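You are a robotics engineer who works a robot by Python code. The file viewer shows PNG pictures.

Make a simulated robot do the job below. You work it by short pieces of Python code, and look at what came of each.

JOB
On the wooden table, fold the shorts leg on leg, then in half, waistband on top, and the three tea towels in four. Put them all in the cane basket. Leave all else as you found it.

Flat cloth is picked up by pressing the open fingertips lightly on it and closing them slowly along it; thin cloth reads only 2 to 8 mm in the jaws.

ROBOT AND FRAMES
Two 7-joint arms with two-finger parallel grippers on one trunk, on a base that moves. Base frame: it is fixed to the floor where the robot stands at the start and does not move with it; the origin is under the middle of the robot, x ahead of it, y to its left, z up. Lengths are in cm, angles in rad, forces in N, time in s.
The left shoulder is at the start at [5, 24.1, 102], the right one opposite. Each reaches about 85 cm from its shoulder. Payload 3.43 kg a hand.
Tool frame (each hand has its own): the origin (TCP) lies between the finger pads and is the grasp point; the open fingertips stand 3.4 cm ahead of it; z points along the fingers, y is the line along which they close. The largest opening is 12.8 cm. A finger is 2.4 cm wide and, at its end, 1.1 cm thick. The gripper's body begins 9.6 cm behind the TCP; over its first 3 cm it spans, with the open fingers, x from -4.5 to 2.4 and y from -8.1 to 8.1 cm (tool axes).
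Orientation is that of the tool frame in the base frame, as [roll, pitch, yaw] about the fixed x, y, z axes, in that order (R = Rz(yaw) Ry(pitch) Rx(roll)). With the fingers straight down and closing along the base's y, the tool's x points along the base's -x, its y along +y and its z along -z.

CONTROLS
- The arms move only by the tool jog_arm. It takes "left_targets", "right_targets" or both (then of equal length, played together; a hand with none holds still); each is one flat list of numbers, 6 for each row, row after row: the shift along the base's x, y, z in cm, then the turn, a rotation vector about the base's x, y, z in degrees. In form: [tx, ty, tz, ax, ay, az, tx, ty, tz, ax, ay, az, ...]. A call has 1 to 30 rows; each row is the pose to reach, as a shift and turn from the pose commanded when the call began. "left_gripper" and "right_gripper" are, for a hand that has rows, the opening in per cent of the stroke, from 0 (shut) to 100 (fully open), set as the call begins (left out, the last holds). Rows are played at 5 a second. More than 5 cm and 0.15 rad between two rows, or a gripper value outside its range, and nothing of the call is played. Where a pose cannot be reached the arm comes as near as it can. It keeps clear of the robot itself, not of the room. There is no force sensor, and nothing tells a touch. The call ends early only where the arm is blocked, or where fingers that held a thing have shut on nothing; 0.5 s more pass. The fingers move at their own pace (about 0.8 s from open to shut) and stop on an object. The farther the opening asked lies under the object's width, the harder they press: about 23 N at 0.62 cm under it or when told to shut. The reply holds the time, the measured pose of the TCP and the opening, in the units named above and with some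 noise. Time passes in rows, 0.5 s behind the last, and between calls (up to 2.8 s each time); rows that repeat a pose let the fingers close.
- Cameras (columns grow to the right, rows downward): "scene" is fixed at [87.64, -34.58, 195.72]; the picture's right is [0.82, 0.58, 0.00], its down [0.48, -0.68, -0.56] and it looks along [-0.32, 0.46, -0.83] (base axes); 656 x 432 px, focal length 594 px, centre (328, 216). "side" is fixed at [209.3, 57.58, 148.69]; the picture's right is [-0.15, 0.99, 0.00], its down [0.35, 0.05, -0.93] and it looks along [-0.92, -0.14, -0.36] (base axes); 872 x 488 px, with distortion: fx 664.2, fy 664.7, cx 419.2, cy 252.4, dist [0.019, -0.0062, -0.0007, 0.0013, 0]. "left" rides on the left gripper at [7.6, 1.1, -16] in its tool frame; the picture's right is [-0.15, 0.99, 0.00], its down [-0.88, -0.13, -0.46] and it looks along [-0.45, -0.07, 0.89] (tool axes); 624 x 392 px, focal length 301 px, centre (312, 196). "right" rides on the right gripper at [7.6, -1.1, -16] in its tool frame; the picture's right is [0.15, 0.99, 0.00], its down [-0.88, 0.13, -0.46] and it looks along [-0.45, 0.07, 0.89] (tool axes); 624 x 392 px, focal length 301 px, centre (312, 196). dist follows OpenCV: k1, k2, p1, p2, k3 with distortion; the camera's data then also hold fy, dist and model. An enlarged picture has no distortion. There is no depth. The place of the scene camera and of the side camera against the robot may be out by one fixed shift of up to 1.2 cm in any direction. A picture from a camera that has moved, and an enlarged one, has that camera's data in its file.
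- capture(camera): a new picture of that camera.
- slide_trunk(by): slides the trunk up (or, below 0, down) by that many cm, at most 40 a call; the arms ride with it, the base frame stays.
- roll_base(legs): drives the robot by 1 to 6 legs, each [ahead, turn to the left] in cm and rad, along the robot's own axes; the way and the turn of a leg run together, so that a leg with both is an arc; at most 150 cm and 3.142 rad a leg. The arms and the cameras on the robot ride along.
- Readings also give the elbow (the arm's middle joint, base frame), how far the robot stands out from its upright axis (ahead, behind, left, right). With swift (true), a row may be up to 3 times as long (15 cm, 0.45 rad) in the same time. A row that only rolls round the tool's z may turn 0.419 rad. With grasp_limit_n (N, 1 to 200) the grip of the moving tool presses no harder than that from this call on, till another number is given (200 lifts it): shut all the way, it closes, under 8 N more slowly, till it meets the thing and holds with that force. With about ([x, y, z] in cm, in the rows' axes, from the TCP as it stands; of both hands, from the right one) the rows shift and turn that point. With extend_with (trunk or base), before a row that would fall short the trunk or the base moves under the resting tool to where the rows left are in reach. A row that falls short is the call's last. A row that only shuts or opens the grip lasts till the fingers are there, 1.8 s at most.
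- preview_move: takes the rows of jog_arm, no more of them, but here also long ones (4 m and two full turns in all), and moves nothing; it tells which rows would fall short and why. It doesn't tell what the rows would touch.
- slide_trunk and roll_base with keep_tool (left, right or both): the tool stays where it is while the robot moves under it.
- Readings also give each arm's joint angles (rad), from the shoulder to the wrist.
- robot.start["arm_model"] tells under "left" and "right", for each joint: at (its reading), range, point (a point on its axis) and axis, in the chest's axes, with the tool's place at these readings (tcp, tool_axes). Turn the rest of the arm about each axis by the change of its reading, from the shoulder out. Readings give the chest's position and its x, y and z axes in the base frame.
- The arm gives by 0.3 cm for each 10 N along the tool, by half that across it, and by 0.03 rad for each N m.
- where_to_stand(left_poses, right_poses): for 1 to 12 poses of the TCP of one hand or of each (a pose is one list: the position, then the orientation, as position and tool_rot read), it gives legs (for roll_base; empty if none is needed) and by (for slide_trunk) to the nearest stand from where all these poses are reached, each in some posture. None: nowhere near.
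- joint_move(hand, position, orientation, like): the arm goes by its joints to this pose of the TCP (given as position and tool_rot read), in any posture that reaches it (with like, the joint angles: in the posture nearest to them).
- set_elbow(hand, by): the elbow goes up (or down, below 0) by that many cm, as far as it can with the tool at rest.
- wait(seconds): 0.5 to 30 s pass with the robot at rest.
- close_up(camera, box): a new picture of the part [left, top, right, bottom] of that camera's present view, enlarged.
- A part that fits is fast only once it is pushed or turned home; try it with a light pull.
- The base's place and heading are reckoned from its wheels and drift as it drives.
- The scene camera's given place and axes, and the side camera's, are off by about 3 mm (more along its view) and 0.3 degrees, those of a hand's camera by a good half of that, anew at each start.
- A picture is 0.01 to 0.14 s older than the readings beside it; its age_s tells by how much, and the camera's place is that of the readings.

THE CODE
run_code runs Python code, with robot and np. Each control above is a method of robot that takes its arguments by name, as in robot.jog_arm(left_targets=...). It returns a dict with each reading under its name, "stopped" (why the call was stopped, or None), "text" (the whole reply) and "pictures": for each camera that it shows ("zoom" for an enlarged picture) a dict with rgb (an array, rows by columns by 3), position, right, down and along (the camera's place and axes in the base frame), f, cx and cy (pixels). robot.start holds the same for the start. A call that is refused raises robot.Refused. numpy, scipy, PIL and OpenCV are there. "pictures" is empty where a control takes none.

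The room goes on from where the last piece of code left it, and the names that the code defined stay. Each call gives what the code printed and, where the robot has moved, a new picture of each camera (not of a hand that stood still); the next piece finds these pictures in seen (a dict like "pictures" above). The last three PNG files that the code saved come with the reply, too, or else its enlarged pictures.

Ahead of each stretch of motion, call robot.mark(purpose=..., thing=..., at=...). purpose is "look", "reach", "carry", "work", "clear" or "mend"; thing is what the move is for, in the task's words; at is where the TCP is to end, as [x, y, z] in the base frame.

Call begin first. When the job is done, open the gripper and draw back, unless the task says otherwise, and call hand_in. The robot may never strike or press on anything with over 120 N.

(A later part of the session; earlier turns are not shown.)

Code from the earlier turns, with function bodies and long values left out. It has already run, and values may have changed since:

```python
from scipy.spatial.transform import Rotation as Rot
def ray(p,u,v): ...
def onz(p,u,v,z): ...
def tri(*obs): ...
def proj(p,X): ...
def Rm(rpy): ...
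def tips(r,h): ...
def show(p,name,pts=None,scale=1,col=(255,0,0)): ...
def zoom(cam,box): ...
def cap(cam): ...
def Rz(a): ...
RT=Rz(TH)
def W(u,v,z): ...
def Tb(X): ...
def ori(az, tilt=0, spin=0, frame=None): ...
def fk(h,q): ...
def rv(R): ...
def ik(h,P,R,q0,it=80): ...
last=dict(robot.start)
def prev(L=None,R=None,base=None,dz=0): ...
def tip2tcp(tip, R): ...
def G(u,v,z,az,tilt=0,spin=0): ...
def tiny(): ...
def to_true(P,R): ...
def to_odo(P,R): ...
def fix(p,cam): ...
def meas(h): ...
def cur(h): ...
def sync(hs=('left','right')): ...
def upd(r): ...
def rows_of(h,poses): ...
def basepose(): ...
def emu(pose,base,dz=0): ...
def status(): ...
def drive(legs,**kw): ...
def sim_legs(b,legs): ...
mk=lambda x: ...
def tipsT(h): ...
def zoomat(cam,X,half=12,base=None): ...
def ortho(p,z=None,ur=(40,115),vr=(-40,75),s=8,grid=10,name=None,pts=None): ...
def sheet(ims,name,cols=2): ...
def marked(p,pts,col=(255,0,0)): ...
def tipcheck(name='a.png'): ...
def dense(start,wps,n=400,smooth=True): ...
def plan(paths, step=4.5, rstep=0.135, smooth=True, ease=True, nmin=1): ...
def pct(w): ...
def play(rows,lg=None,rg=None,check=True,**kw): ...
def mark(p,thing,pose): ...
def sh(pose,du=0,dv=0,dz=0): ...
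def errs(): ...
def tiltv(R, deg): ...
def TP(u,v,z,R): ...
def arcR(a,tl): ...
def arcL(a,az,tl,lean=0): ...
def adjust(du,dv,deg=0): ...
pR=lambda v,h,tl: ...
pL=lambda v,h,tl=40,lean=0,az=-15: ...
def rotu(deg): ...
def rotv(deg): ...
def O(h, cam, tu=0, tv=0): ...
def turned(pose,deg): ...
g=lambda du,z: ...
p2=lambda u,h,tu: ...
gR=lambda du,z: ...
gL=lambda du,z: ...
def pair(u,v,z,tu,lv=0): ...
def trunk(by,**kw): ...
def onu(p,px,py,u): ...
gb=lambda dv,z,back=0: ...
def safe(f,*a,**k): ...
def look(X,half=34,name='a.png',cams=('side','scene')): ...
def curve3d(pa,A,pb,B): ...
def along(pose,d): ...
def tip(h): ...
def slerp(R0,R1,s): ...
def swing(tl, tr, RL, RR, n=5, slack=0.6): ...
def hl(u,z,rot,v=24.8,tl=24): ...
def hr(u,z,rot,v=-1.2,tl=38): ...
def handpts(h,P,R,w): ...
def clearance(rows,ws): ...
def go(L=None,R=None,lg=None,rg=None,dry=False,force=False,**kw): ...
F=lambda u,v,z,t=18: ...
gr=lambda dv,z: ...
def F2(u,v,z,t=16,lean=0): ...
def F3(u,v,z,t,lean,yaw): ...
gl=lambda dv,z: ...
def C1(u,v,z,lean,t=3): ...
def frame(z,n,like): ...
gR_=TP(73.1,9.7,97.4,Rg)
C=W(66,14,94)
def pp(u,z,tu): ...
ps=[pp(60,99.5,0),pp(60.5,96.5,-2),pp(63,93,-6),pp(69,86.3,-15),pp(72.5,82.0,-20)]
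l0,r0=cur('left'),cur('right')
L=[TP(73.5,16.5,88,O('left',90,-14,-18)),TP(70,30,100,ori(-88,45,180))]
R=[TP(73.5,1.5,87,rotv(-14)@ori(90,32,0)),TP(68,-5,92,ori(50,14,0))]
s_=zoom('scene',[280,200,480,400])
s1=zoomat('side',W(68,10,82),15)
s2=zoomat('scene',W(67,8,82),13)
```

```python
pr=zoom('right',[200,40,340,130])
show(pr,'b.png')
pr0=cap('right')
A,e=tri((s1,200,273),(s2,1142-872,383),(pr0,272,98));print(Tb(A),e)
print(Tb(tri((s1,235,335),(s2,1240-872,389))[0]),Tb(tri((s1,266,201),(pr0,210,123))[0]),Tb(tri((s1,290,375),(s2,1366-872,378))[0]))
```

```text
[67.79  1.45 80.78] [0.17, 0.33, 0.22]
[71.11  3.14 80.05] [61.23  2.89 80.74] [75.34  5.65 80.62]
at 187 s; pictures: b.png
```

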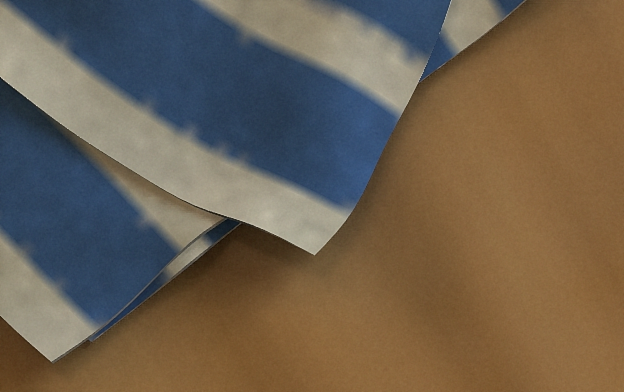

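```python
def dirv(az): return np.array([np.cos(np.radians(az)),np.sin(np.radians(az)),0])
def pinch_ori(az_in,tilt_in,cam,lean=0):
    # closing axis along az_in (toward the cloth), fingers pointed tilt_in deg toward it; camera at azimuth cam (az_in +-90); lean deg toward the camera's side
    R=ori(cam,lean,0);ax=RT@np.cross(dirv(az_in),[0,0,1.])
    return Rot.from_rotvec(ax*np.radians(tilt_in)).as_matrix()@R
Rg=pinch_ori(70,8,160);print(Tb(Rg[:,2]),Tb(Rg[:,0]))
A0=np.array([67.8,1.45,0])
g=lambda d,z:TP(*(A0+d*dirv(70)+[0,0,z]),Rg)
R=[TP(67.5,-1,88,ori(115,8,0)),g(0.5,84),g(0.5,80.1)]
mark('mend','blue tea towel',R[-1])
go(R=R,rg=4.3,step=3.5);print(errs())
for w,d,z in((2.2,0.85,80.0),(0,1.2,79.95)):
    safe(go,R=[g(d,z)],rg=w,nmin=2);print(w,errs())
sheet([zoomat('side',W(68,3,82),9),zoom('right',[180,50,450,220])],'a.png')
```

```text
[ 0.05  0.13 -0.99] [-0.94  0.34  0.  ]
{'left': (array([-0.06,  0.01,  0.03]), 0.006, 3.02), 'right': (array([-0.03,  0.12,  0.33]), 0.007, 4.33)}
2.2 {'left': (array([-0.04, -0.02, -0.01]), 0.006, 3.02), 'right': (array([-0.03, -0.05,  0.28]), 0.009, 2.3)}
0 {'left': (array([-0.01,  0.01, -0.01]), 0.006, 3.02), 'right': (array([0.03, 0.11, 0.29]), 0.003, 0.18)}
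at 193 s; pictures: scene, right, side, a.png
```

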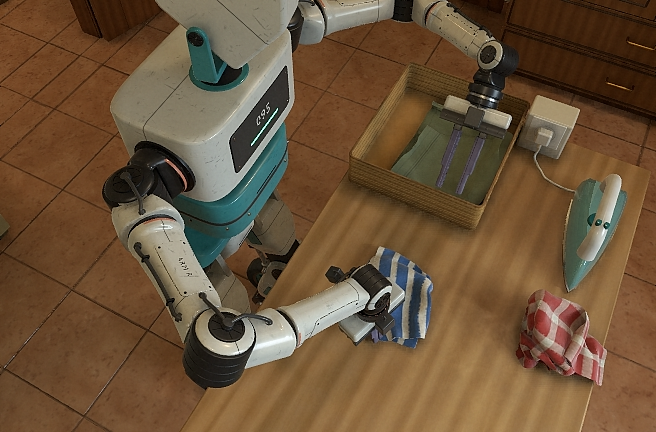

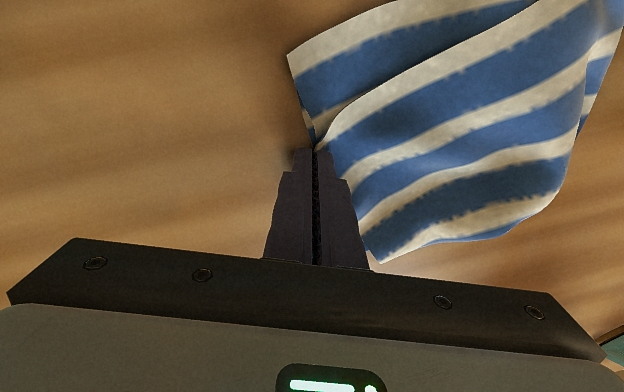

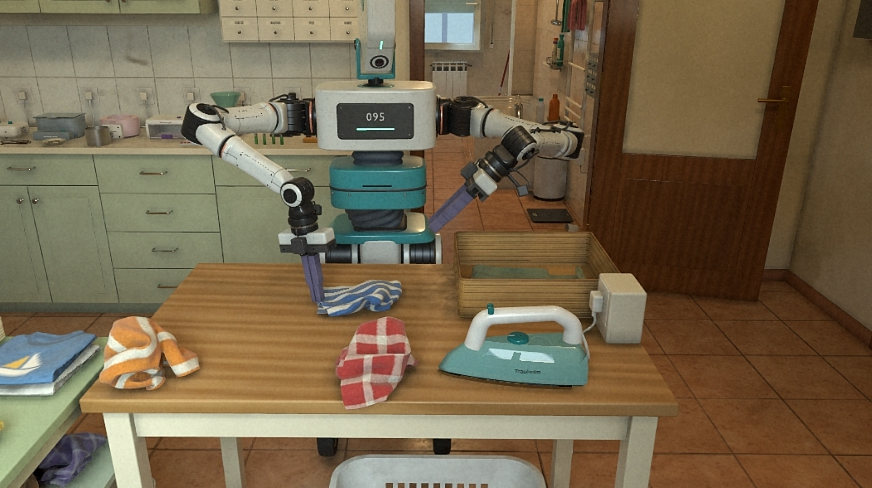

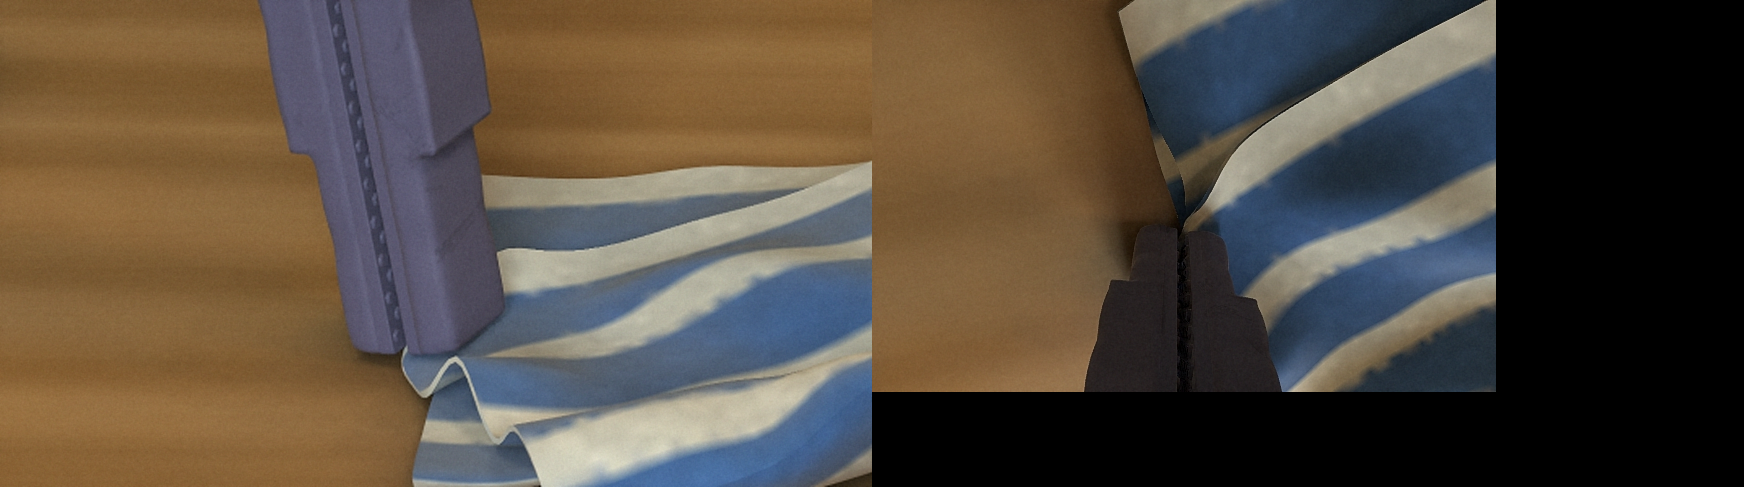

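```python
R=[TP(68.5,4,90,ori(145,8,0)),TP(71,4,112,ori(112,25,0)),TP(74,0,138,ori(85,48,0))]
L=[TP(70,31,100,ori(-88,50,180)),TP(71,32,99,ori(-86,58,180)),TP(72,31,98,ori(-85,68,180))]
print(go(L,R,dry=True))
mark('mend','blue tea towel',R[-1])
go(L,R,lg=7);print(errs())
```

```text
(15, 'every row is in reach')
{'left': (array([ 0.05, -0.03,  0.03]), 0.006, 7.01), 'right': (array([-0.03,  0.07,  0.03]), 0.006, 0.17)}
at 197 s; pictures: scene, right, left, side
```

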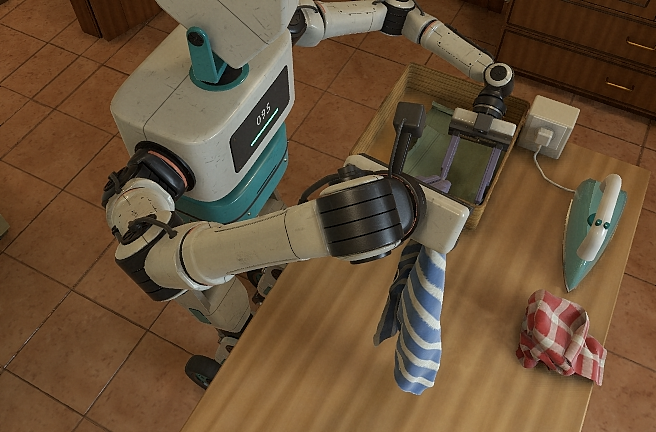

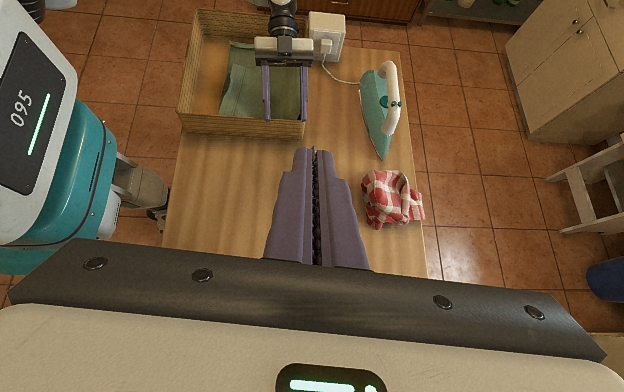

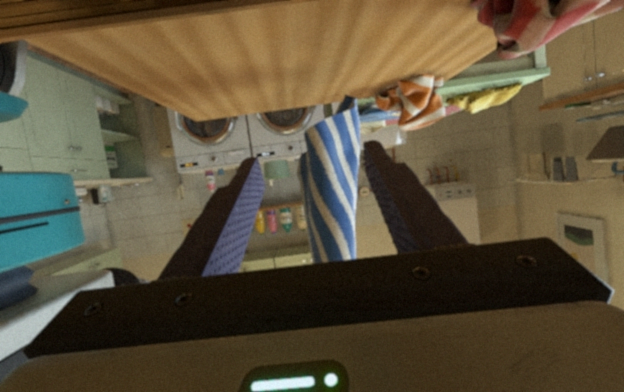

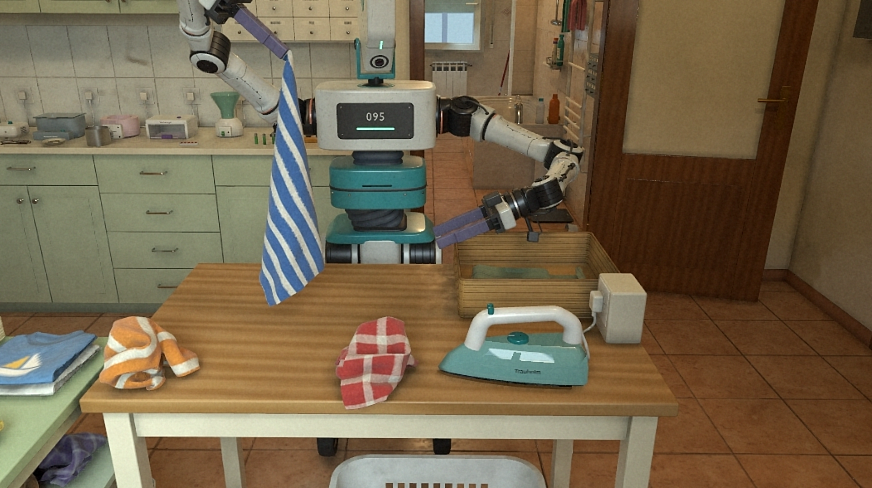

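```python
C=W(74,2,105)
s1=zoomat('side',C,44);s2=zoomat('scene',C,22);s3=cap('left');s4=zoom('right',[160,130,460,318])
sheet([s1,s2,s3,s4],'a.png')
```

```text
at 199 s; pictures: a.png
```

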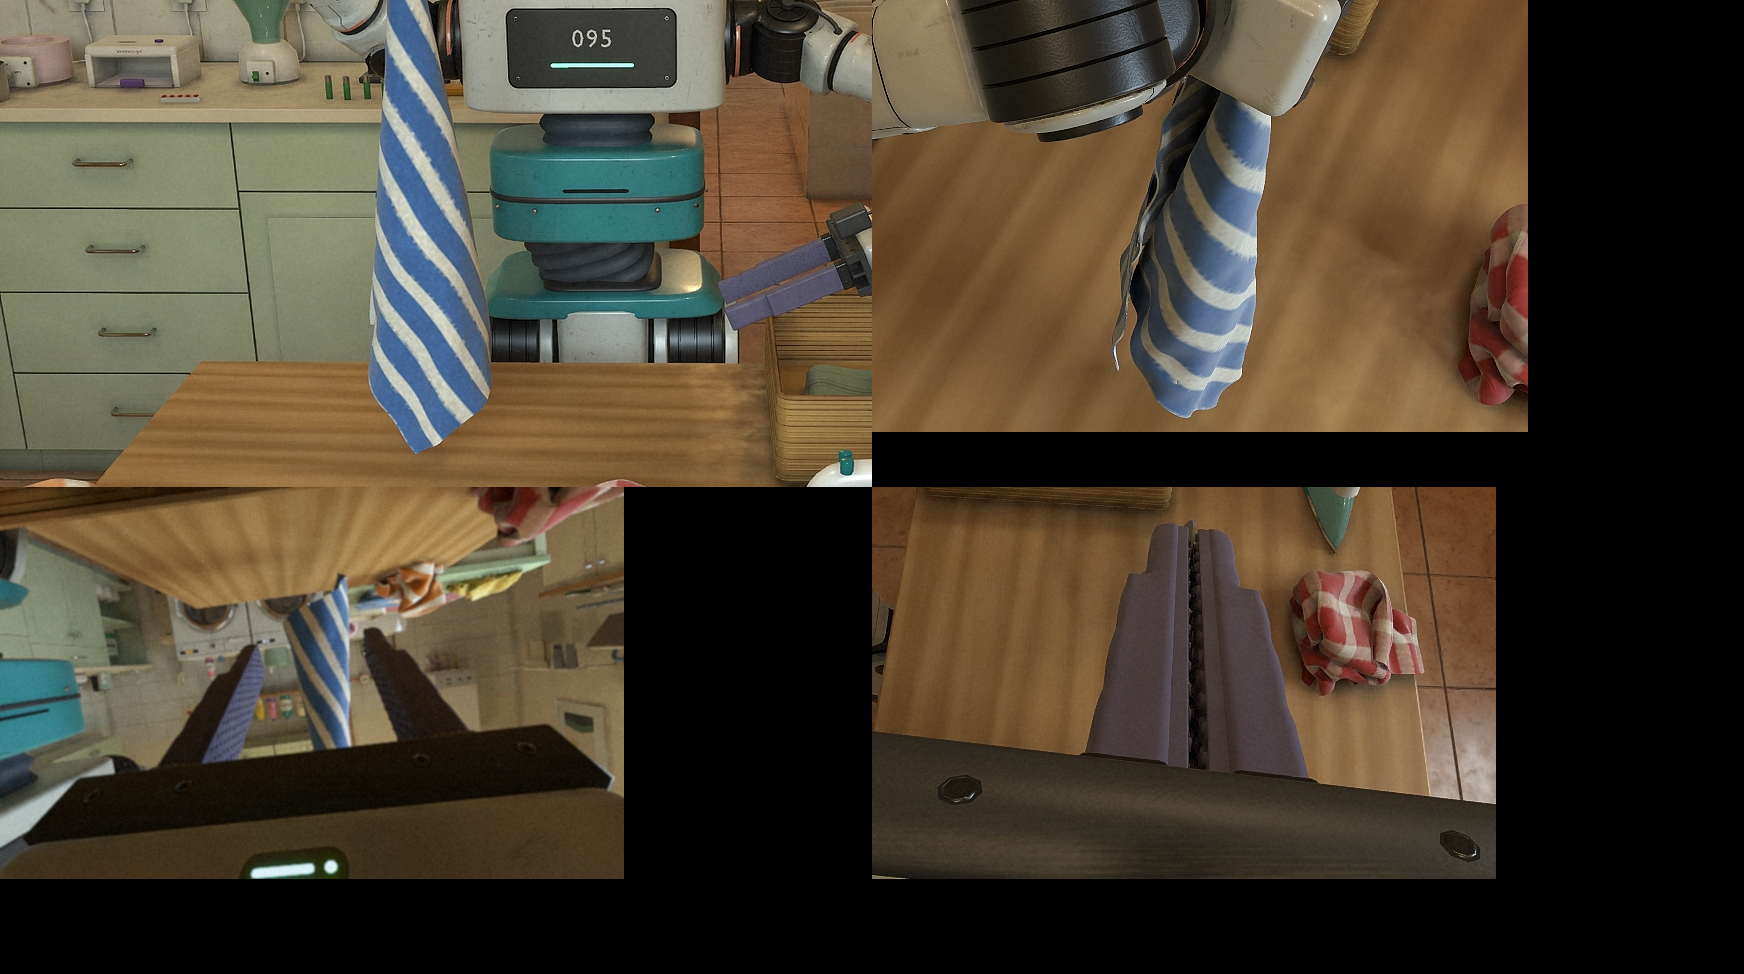

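```python
R=[TP(73,0,139.5,ori(75,46,70)),TP(72,0,141,ori(62,44,140))]
print(go(R=R,dry=True))
mark('mend','blue tea towel',R[-1])
go(R=R);print(errs(),last['right_joint angles'])
```

```text
(22, 'every row is in reach')
{'left': (array([ 0.03, -0.01, -0.01]), 0.006, 7.01), 'right': (array([-0.  ,  0.05, -0.05]), 0.004, 0.17)} [2.677, 0.621, -2.016, 1.031, -0.508, 1.559, 1.976]
at 207 s; pictures: scene, right, side
```

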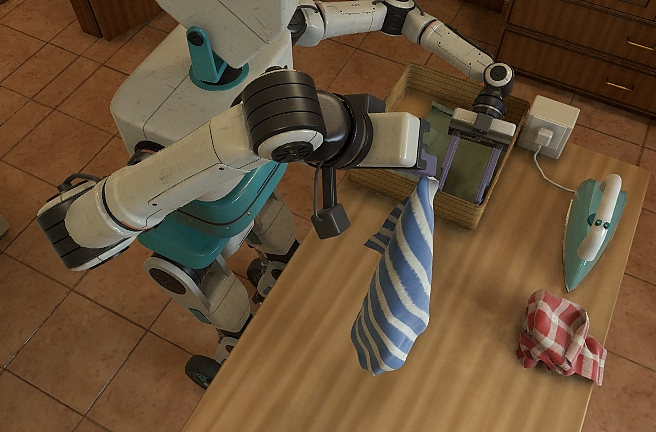

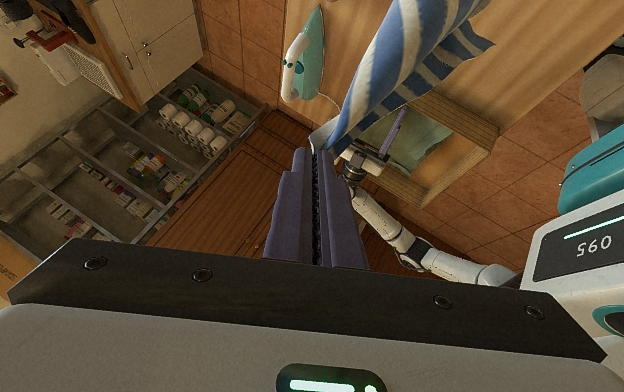

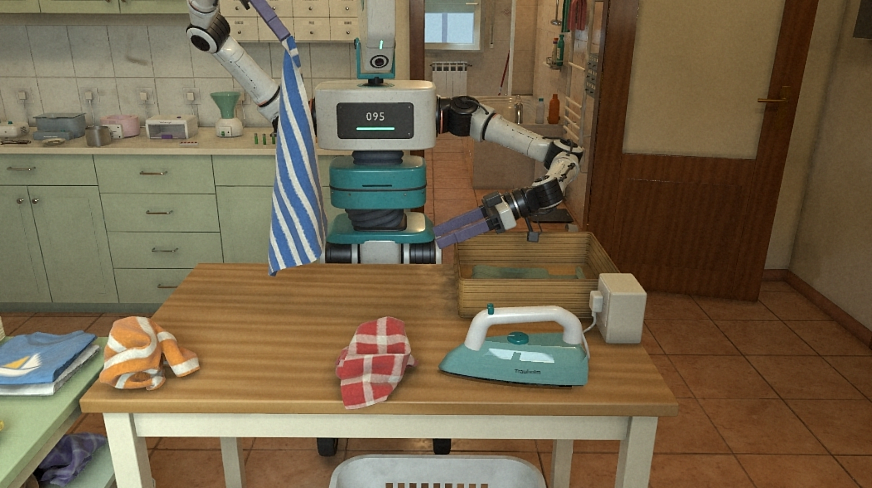

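```python
C=W(73,2,98)
s1=zoomat('side',C,26);s2=zoomat('scene',C,16);s3=zoom('left',[215,70,435,208])
sheet([s1,s2,s3],'a.png')
```

```text
at 210 s; pictures: a.png
```

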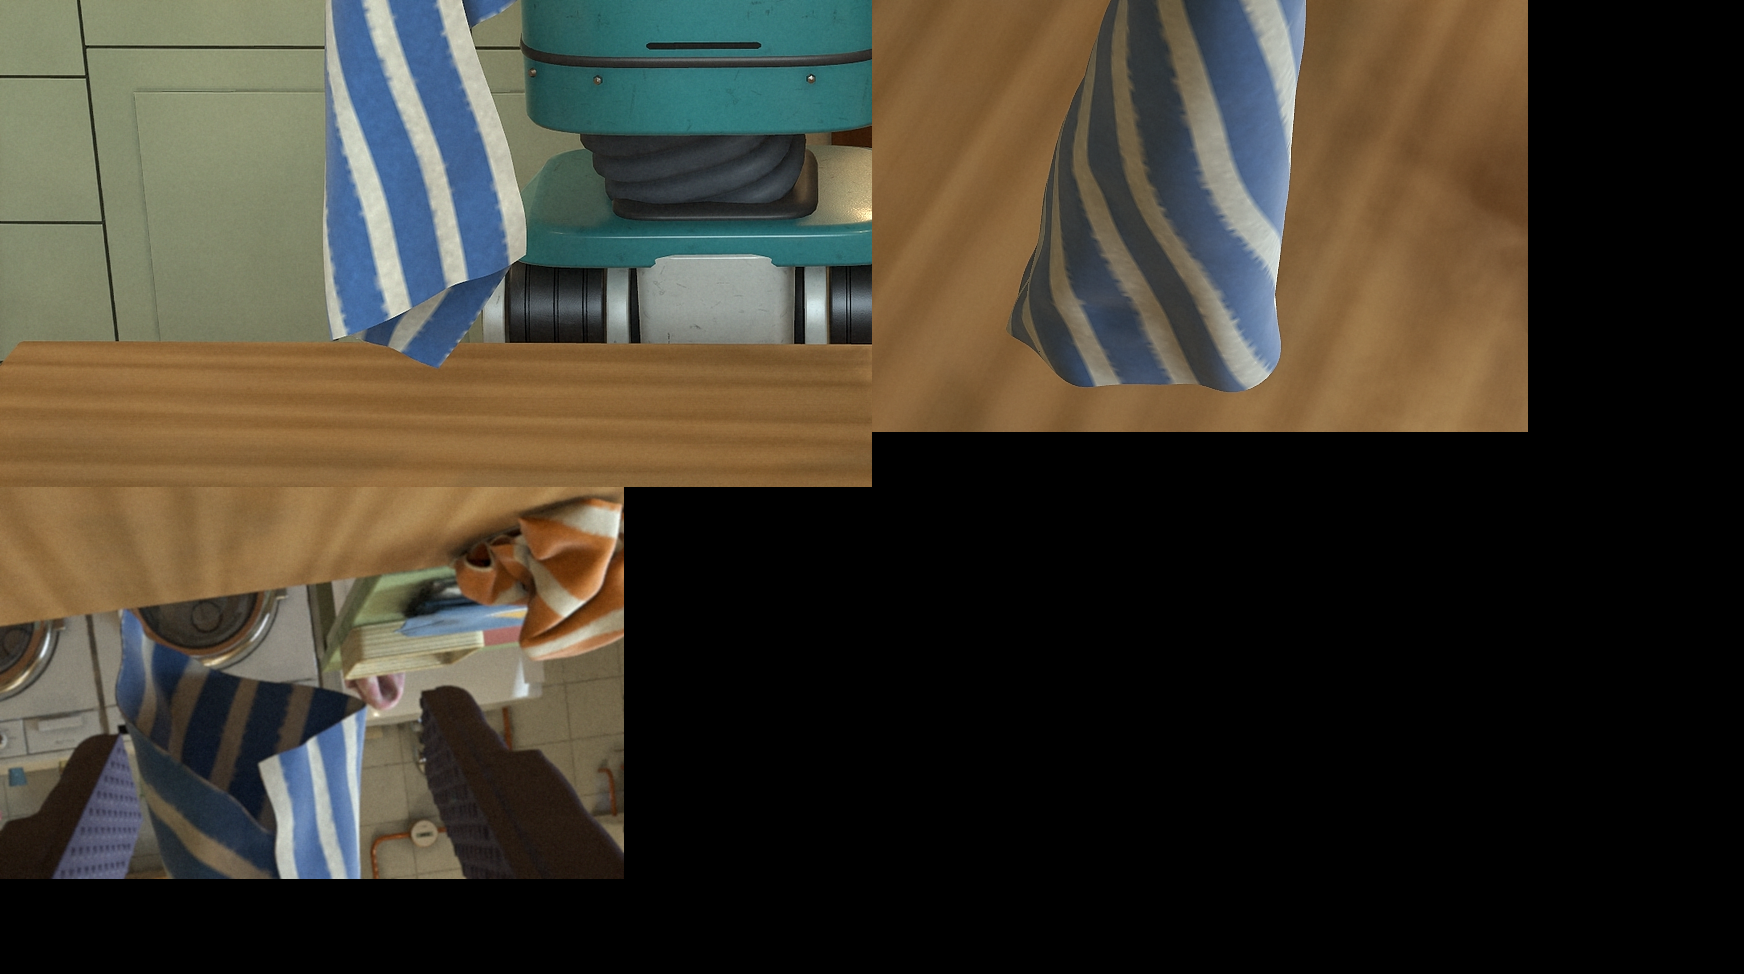

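```python
for nm,o in (('B',[(s1,525,256),(s3,259,275)]),('stripe2',[(s1,457,284),(s3,318,249)]),('hem up',[(s1,476,60),(s3,277,392)])):
    P,e=tri(*o);print(nm,Tb(P),e)
t1=zoomat('side',C,26);t3=zoom('left',[215,70,435,208])
sheet([t1,t3],'a.png');print(last['clock'])
```

```text
B [72.05  6.96 97.24] [0.2, 0.2]
stripe2 [75.5   3.42 96.44] [0.07, 0.07]
hem up [ 71.39   4.16 106.41] [2.5, 2.5]
207.2
at 213 s; pictures: a.png
```

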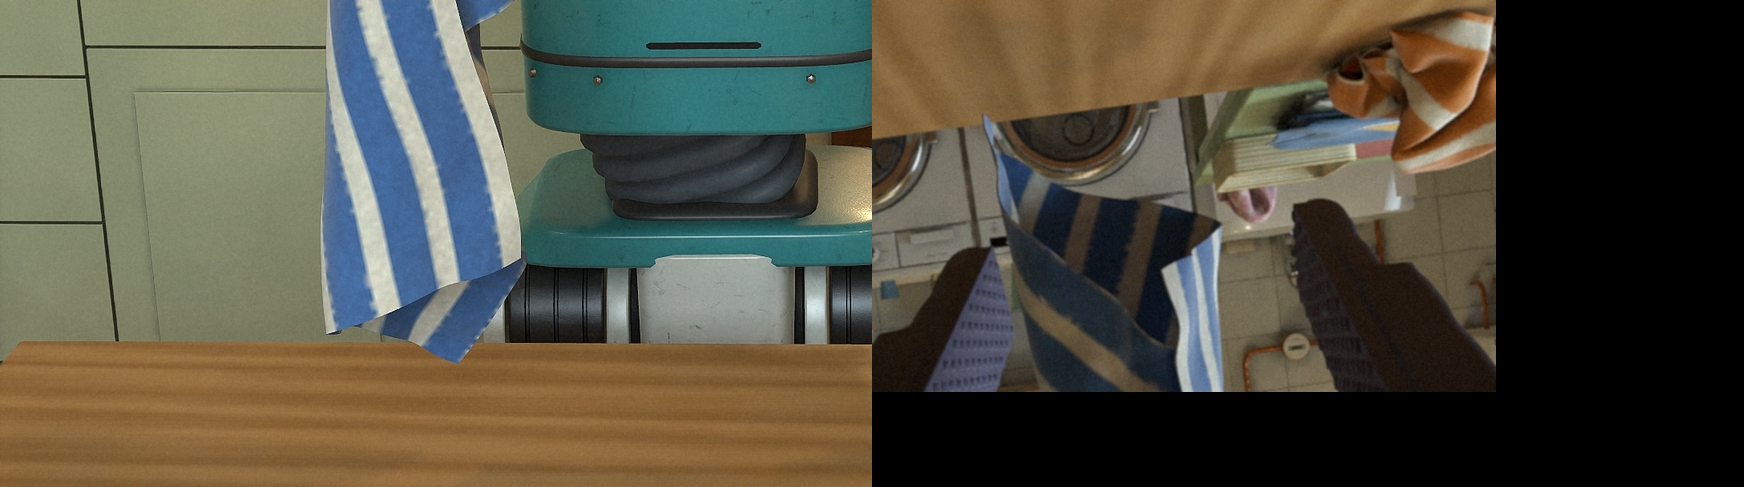

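```python
gL_=TP(74.5,4.0,98.8,ori(-60,88,180))
L=[TP(70,21,98.8,ori(-72,80,180)),along(gL_,-7),gL_]
print(go(L,dry=True,lg=6.5))
mark('mend','blue tea towel',gL_)
go(L,lg=6.5,step=4);print(errs())
sheet([zoomat('side',W(73,5,98),13),zoom('left',[170,50,470,238])],'a.png')
```

```text
clearance {('left', 'basket right'): (1.7, 3)}
(8, 'every row is in reach')
clearance {('left', 'basket right'): (1.3, 4)}
{'left': (array([ 0.02,  0.02, -0.05]), 0.005, 6.51), 'right': (array([-0.01,  0.05,  0.03]), 0.002, 0.17)}
at 218 s; pictures: scene, left, side, a.png
```

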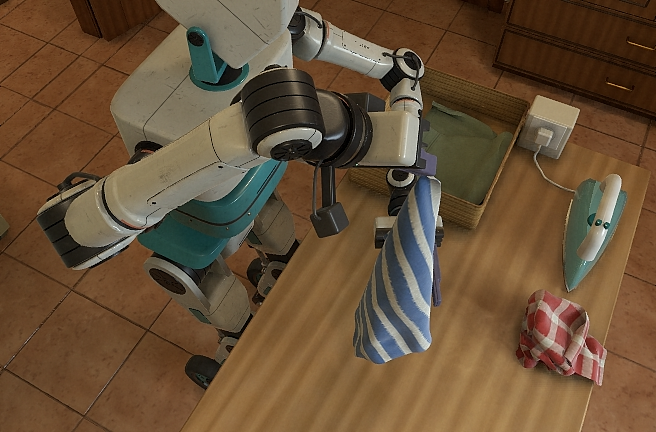

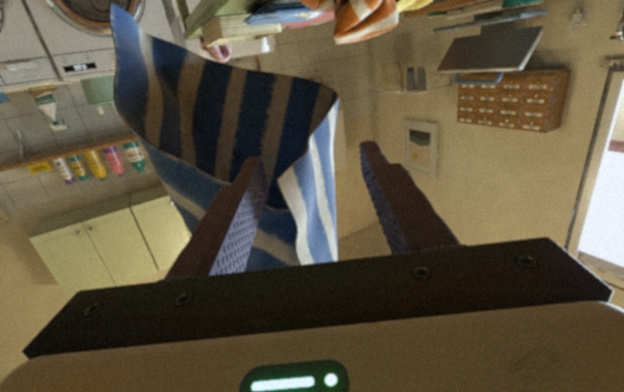

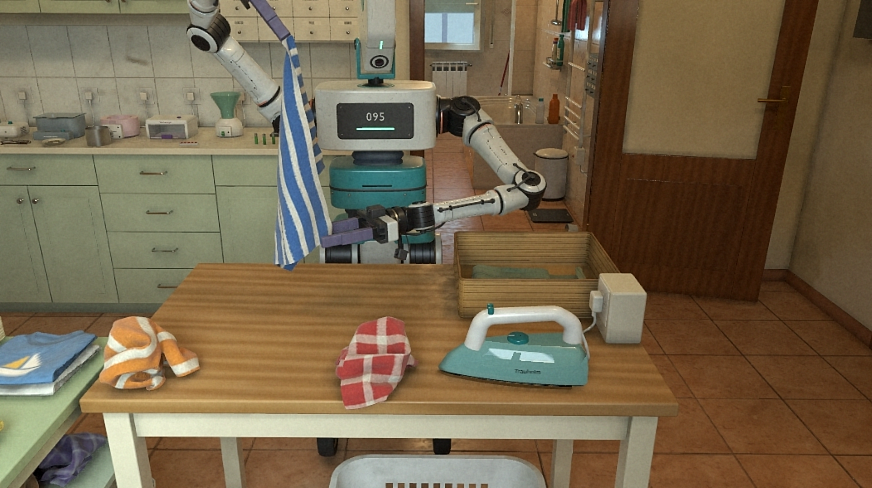

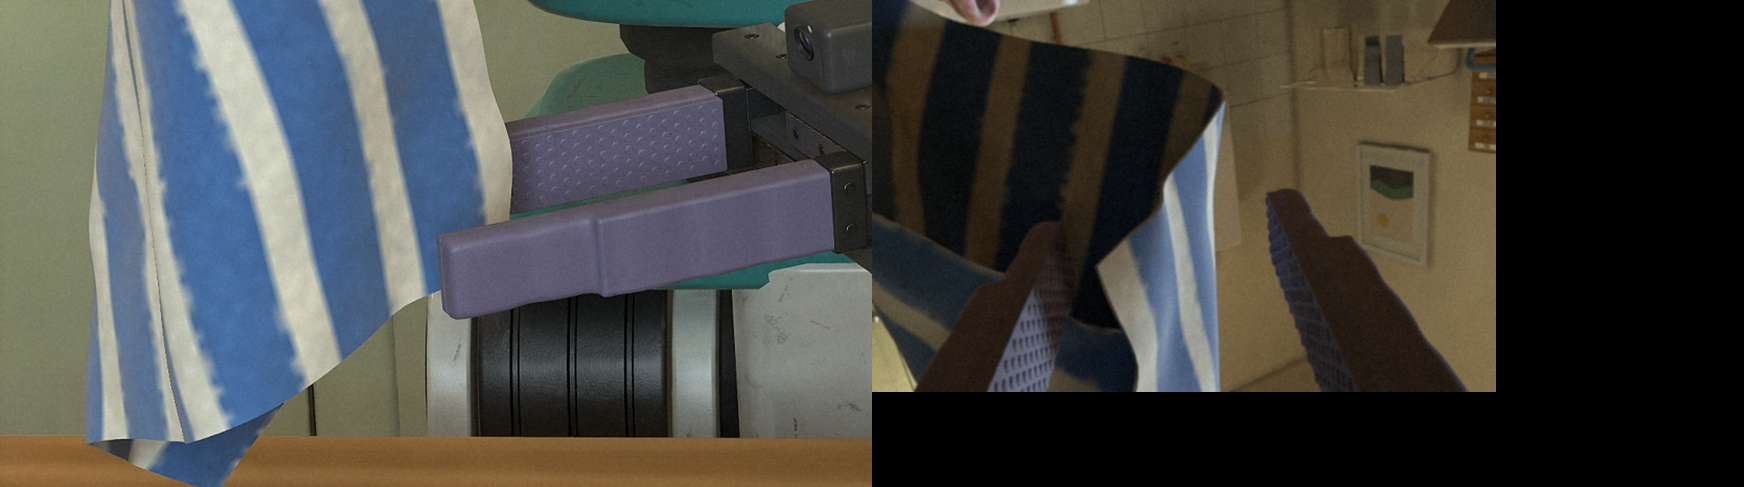

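```python
status()
pl=cap('left'); ps=cap('side'); pc=cap('scene')
sheet([pl,ps,pc],'now.png',2)
```

```text
left tcp(uvz) [72.82  6.97 98.87] err [ 0.02  0.02 -0.05] rot err 0.005 w 6.51 q [ 0.96  0.57 -1.43  1.82  2.38  0.14 -1.35] elbow [ 48.18  54.39 102.6 ]
right tcp(uvz) [ 70.88  -2.03 143.48] err [-0.01  0.05  0.03] rot err 0.002 w 0.17 q [ 2.68  0.62 -2.02  1.03 -0.51  1.56  1.98] elbow [ 42.04 -25.73 141.1 ]
base [22.66 13.9   2.48] chest z 117.96 t 218.0 stopped None
at 221 s; pictures: now.png
```

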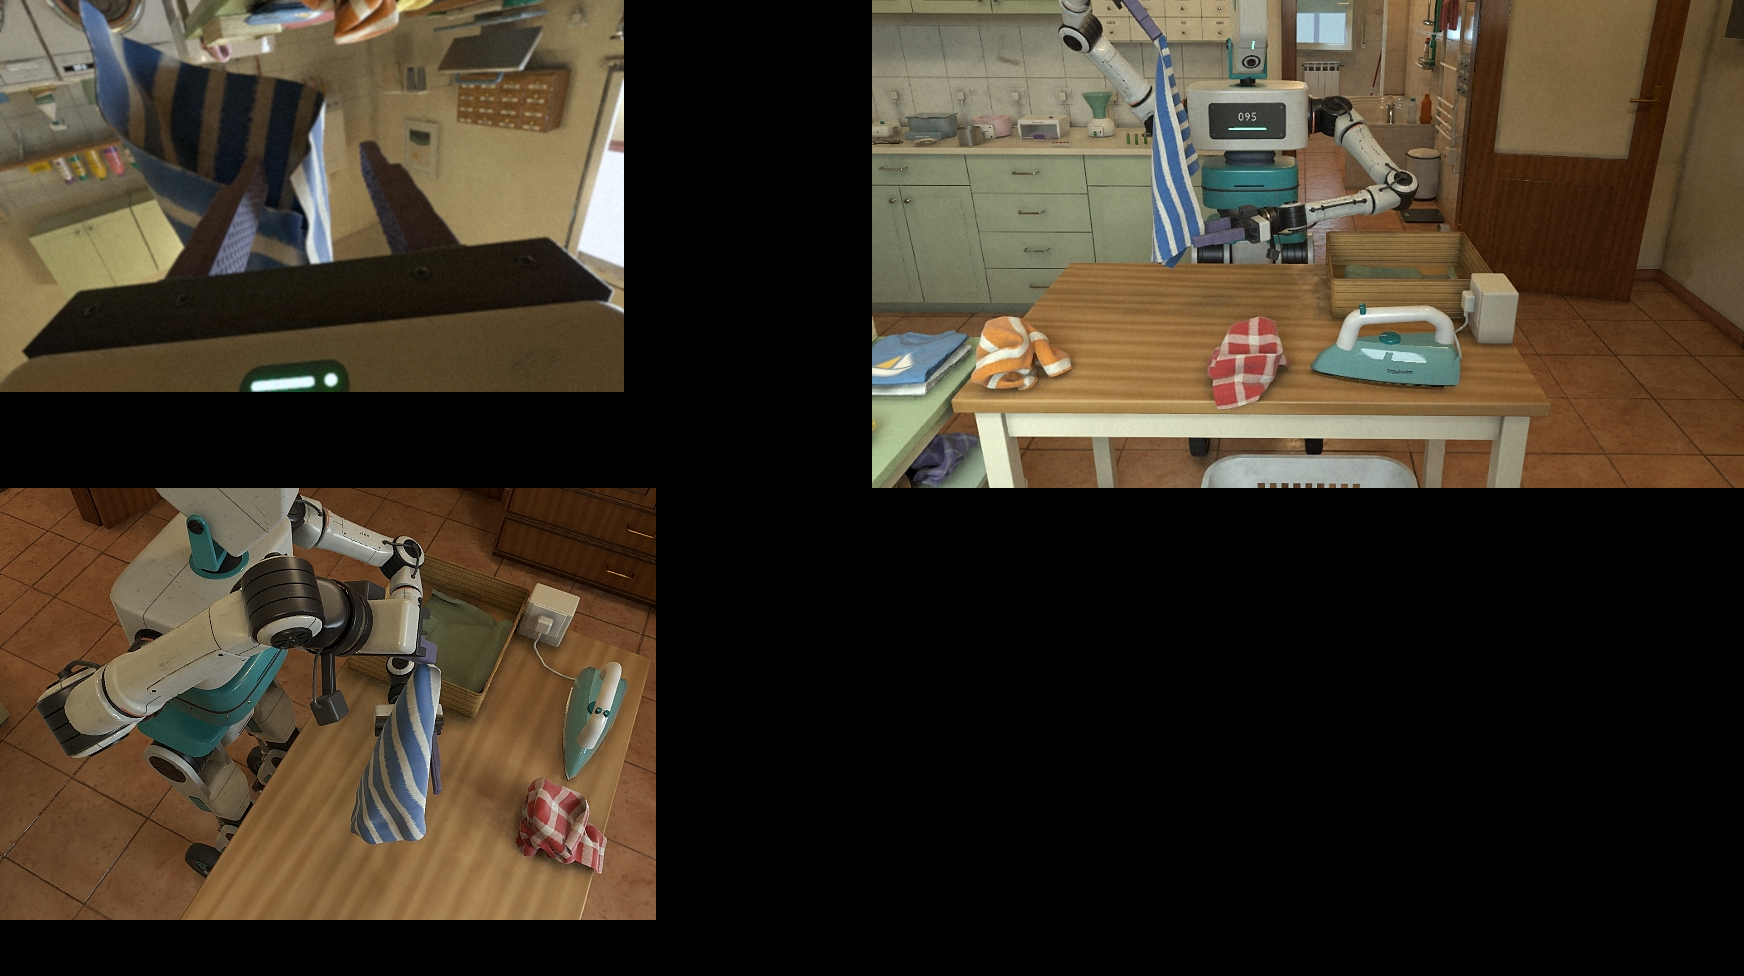

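```python
a=zoom('side',[240,170,420,280]); b=zoom('left',[130,40,450,290])
sheet([a,b],'now.png',2)
```

```text
at 221 s; pictures: now.png
```

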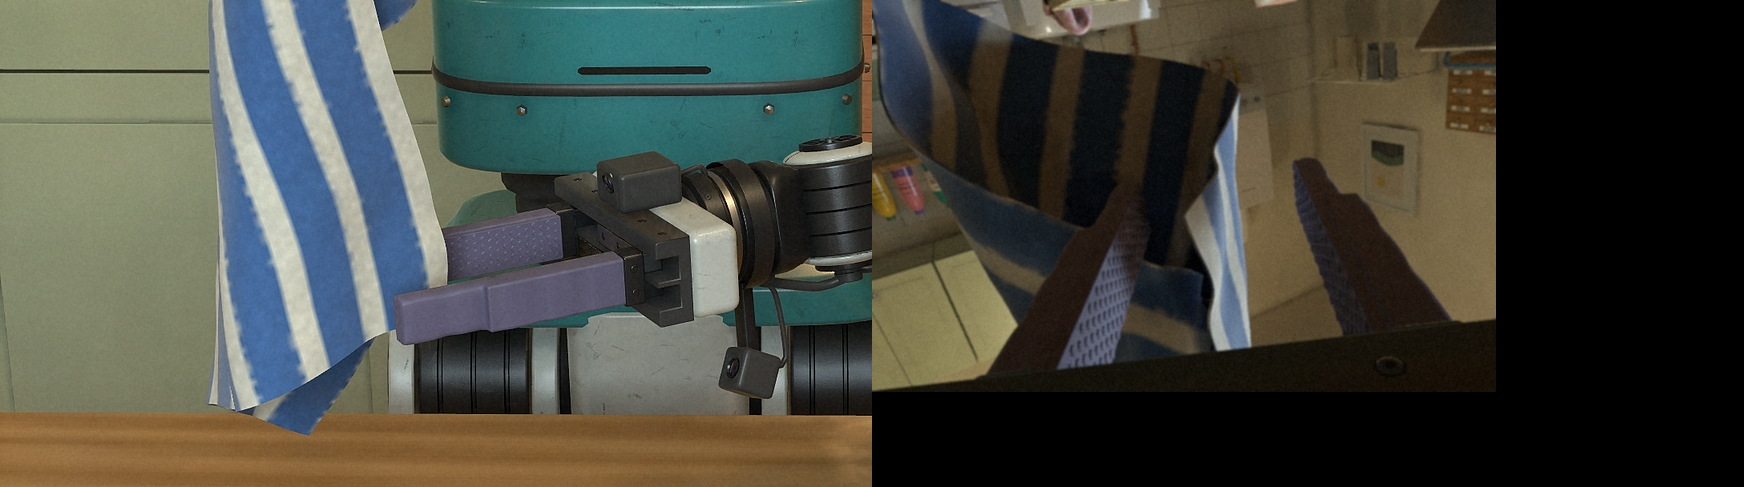

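```python
mark('reach','blue tea towel, second corner',along(gL_,0.6))
safe(go,[along(gL_,0.6)],lg=0,nmin=5)
status();print(tip('left'),tip('right'),np.linalg.norm(tip('left')-tip('right')))
a=zoom('side',[240,170,420,280]); b=zoom('left',[130,40,450,290])
sheet([a,b],'now.png',2)
```

```text
left tcp(uvz) [73.18  6.43 98.83] err [ 0.08  0.01 -0.07] rot err 0.004 w 0.21 q [ 0.97  0.55 -1.43  1.8   2.38  0.14 -1.35] elbow [ 48.62  53.92 102.6 ]
right tcp(uvz) [ 70.88  -2.03 143.48] err [-0.01  0.05  0.03] rot err 0.002 w 0.17 q [ 2.68  0.62 -2.02  1.03 -0.51  1.56  1.98] elbow [ 42.06 -25.63 141.2 ]
base [22.66 13.9   2.48] chest z 117.96 t 222.2 stopped None
[74.8   3.48 98.78] [ 72.   0. 141.] 42.45658967816306
at 222 s; pictures: scene, left, side, now.png
```

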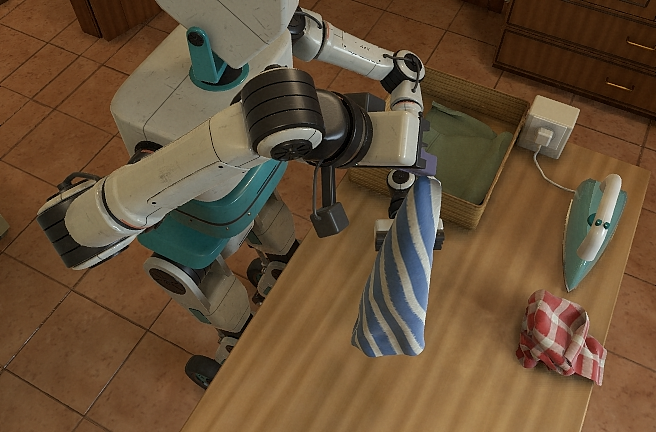

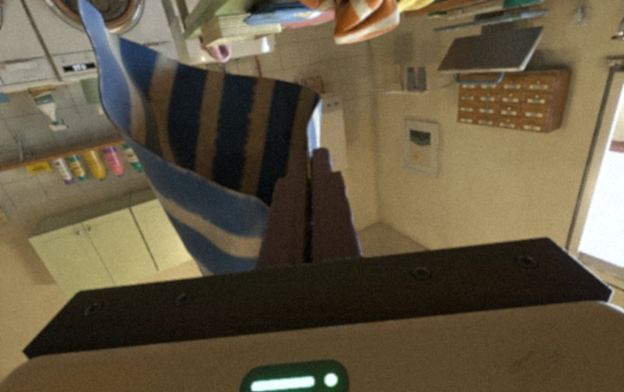

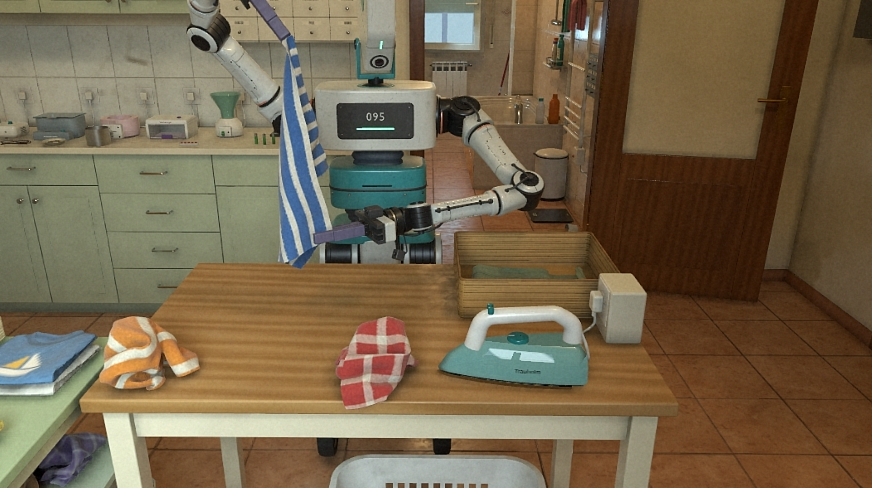

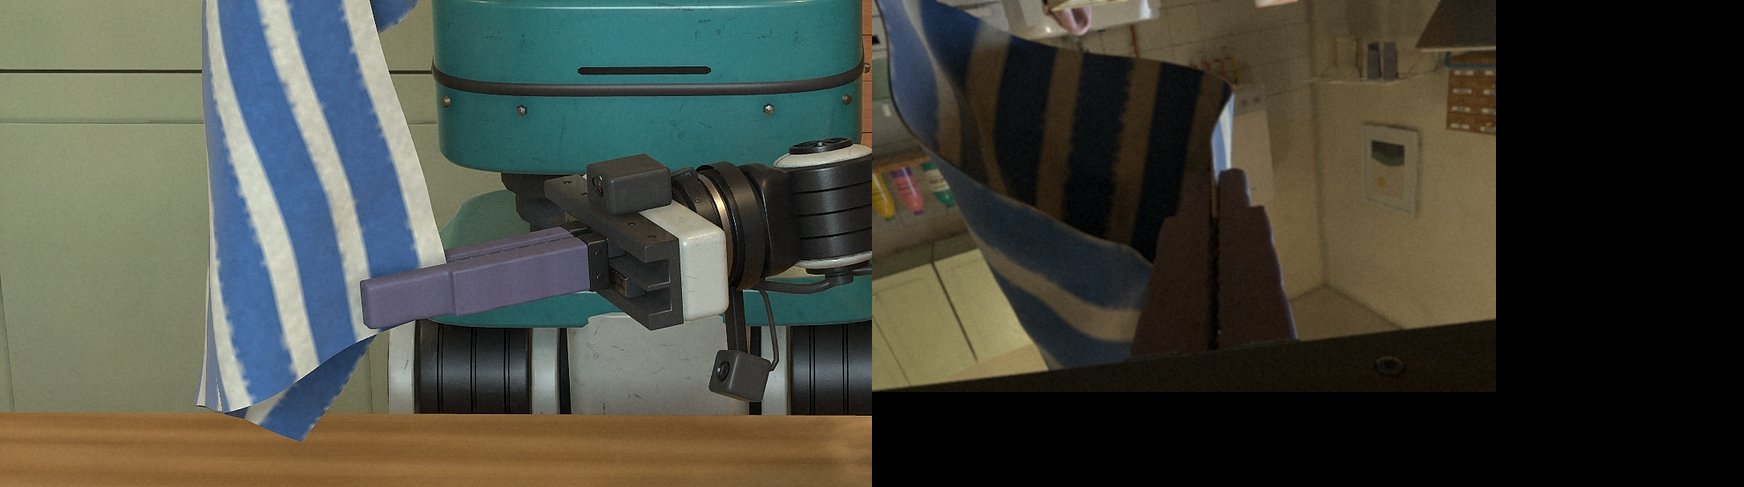

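```python
a=zoom('side',[220,0,380,100]); b=zoom('scene',[370,130,480,230]); c=cap('right'); d=zoom('right',[200,100,420,300])
sheet([a,b,c,d],'now.png',2)
R=cur('right')[1];print(RT.T@R)
```

```text
[[ 0.31 -0.89  0.33]
 [-0.79 -0.05  0.61]
 [-0.53 -0.45 -0.72]]
at 224 s; pictures: now.png
```

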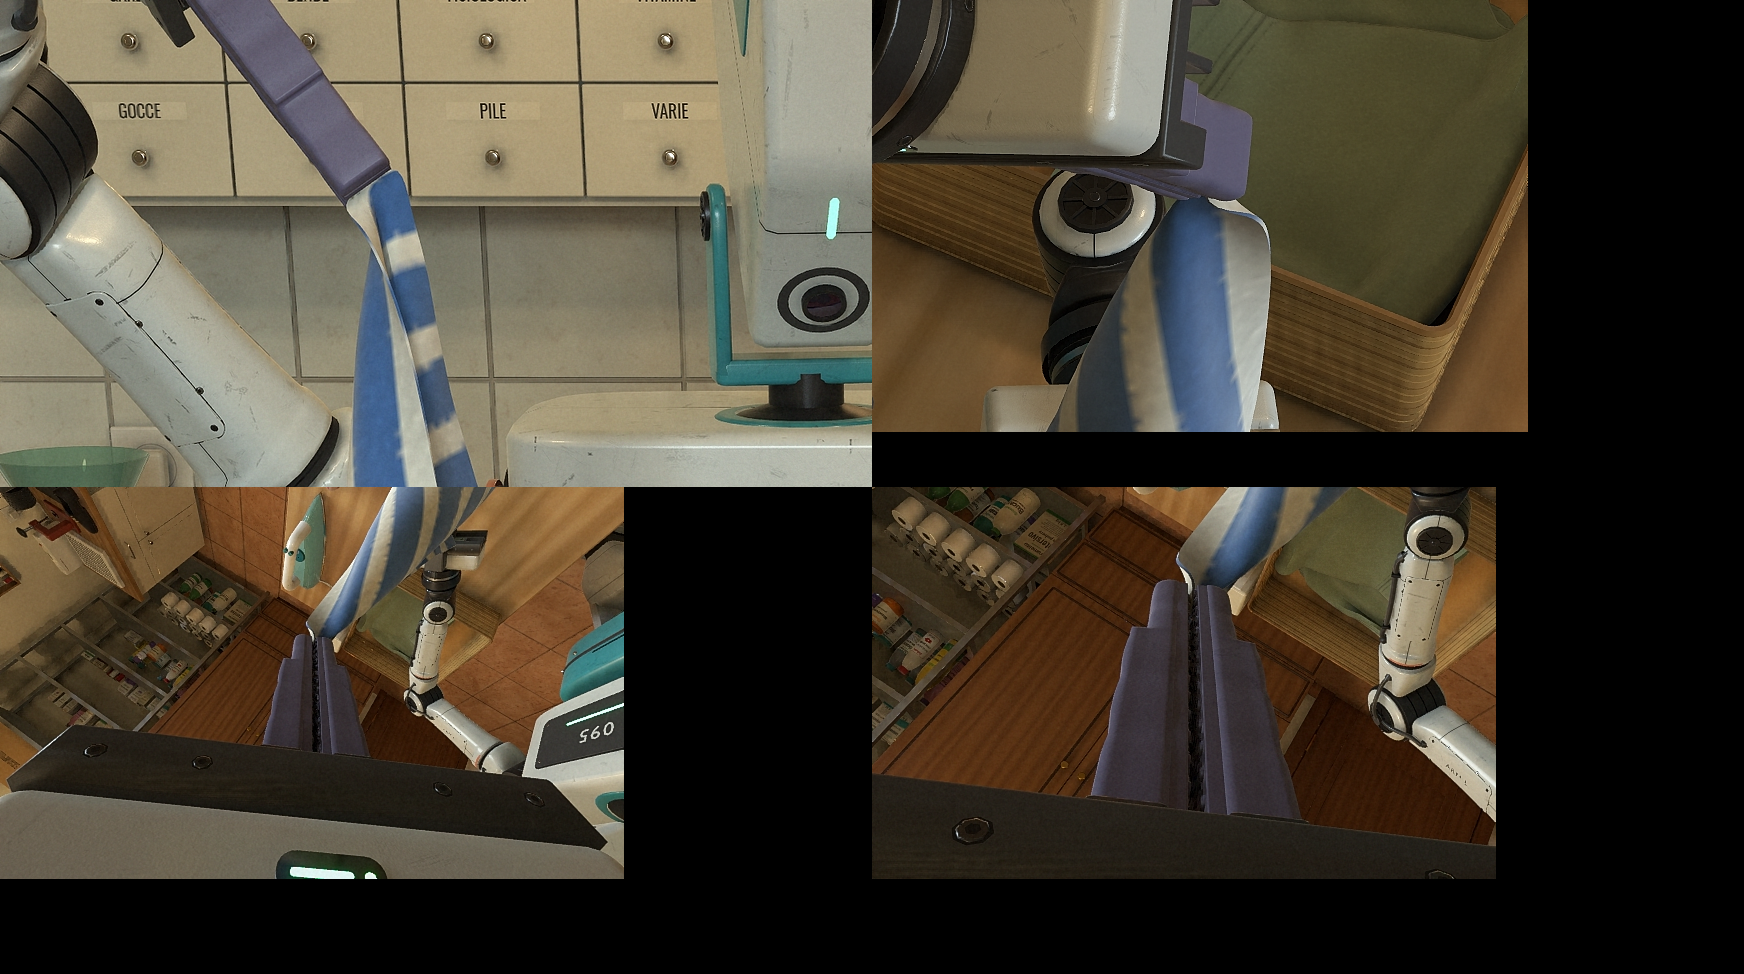

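```python
Lh=TP(68,25,114,ori(-90,15,180)); Rh=TP(68,-17,114,ori(90,40,0))
Lm=TP(70,15,108,ori(-70,50,180)); Rm_=TP(70,-10,128,ori(76,42,70))
def test(seqL,seqR,base=None):
    t=prev([Lm,Lh]+seqL,[Rm_,Rh]+seqR,base) if base is None else prev([Lm,Lh]+[emu(p,base) for p in seqL],[Rm_,Rh]+[emu(p,base) for p in seqR])
    return t
print(test([],[]))
```

```text
every row is in reach
at 224 s; pictures: scene, side
```

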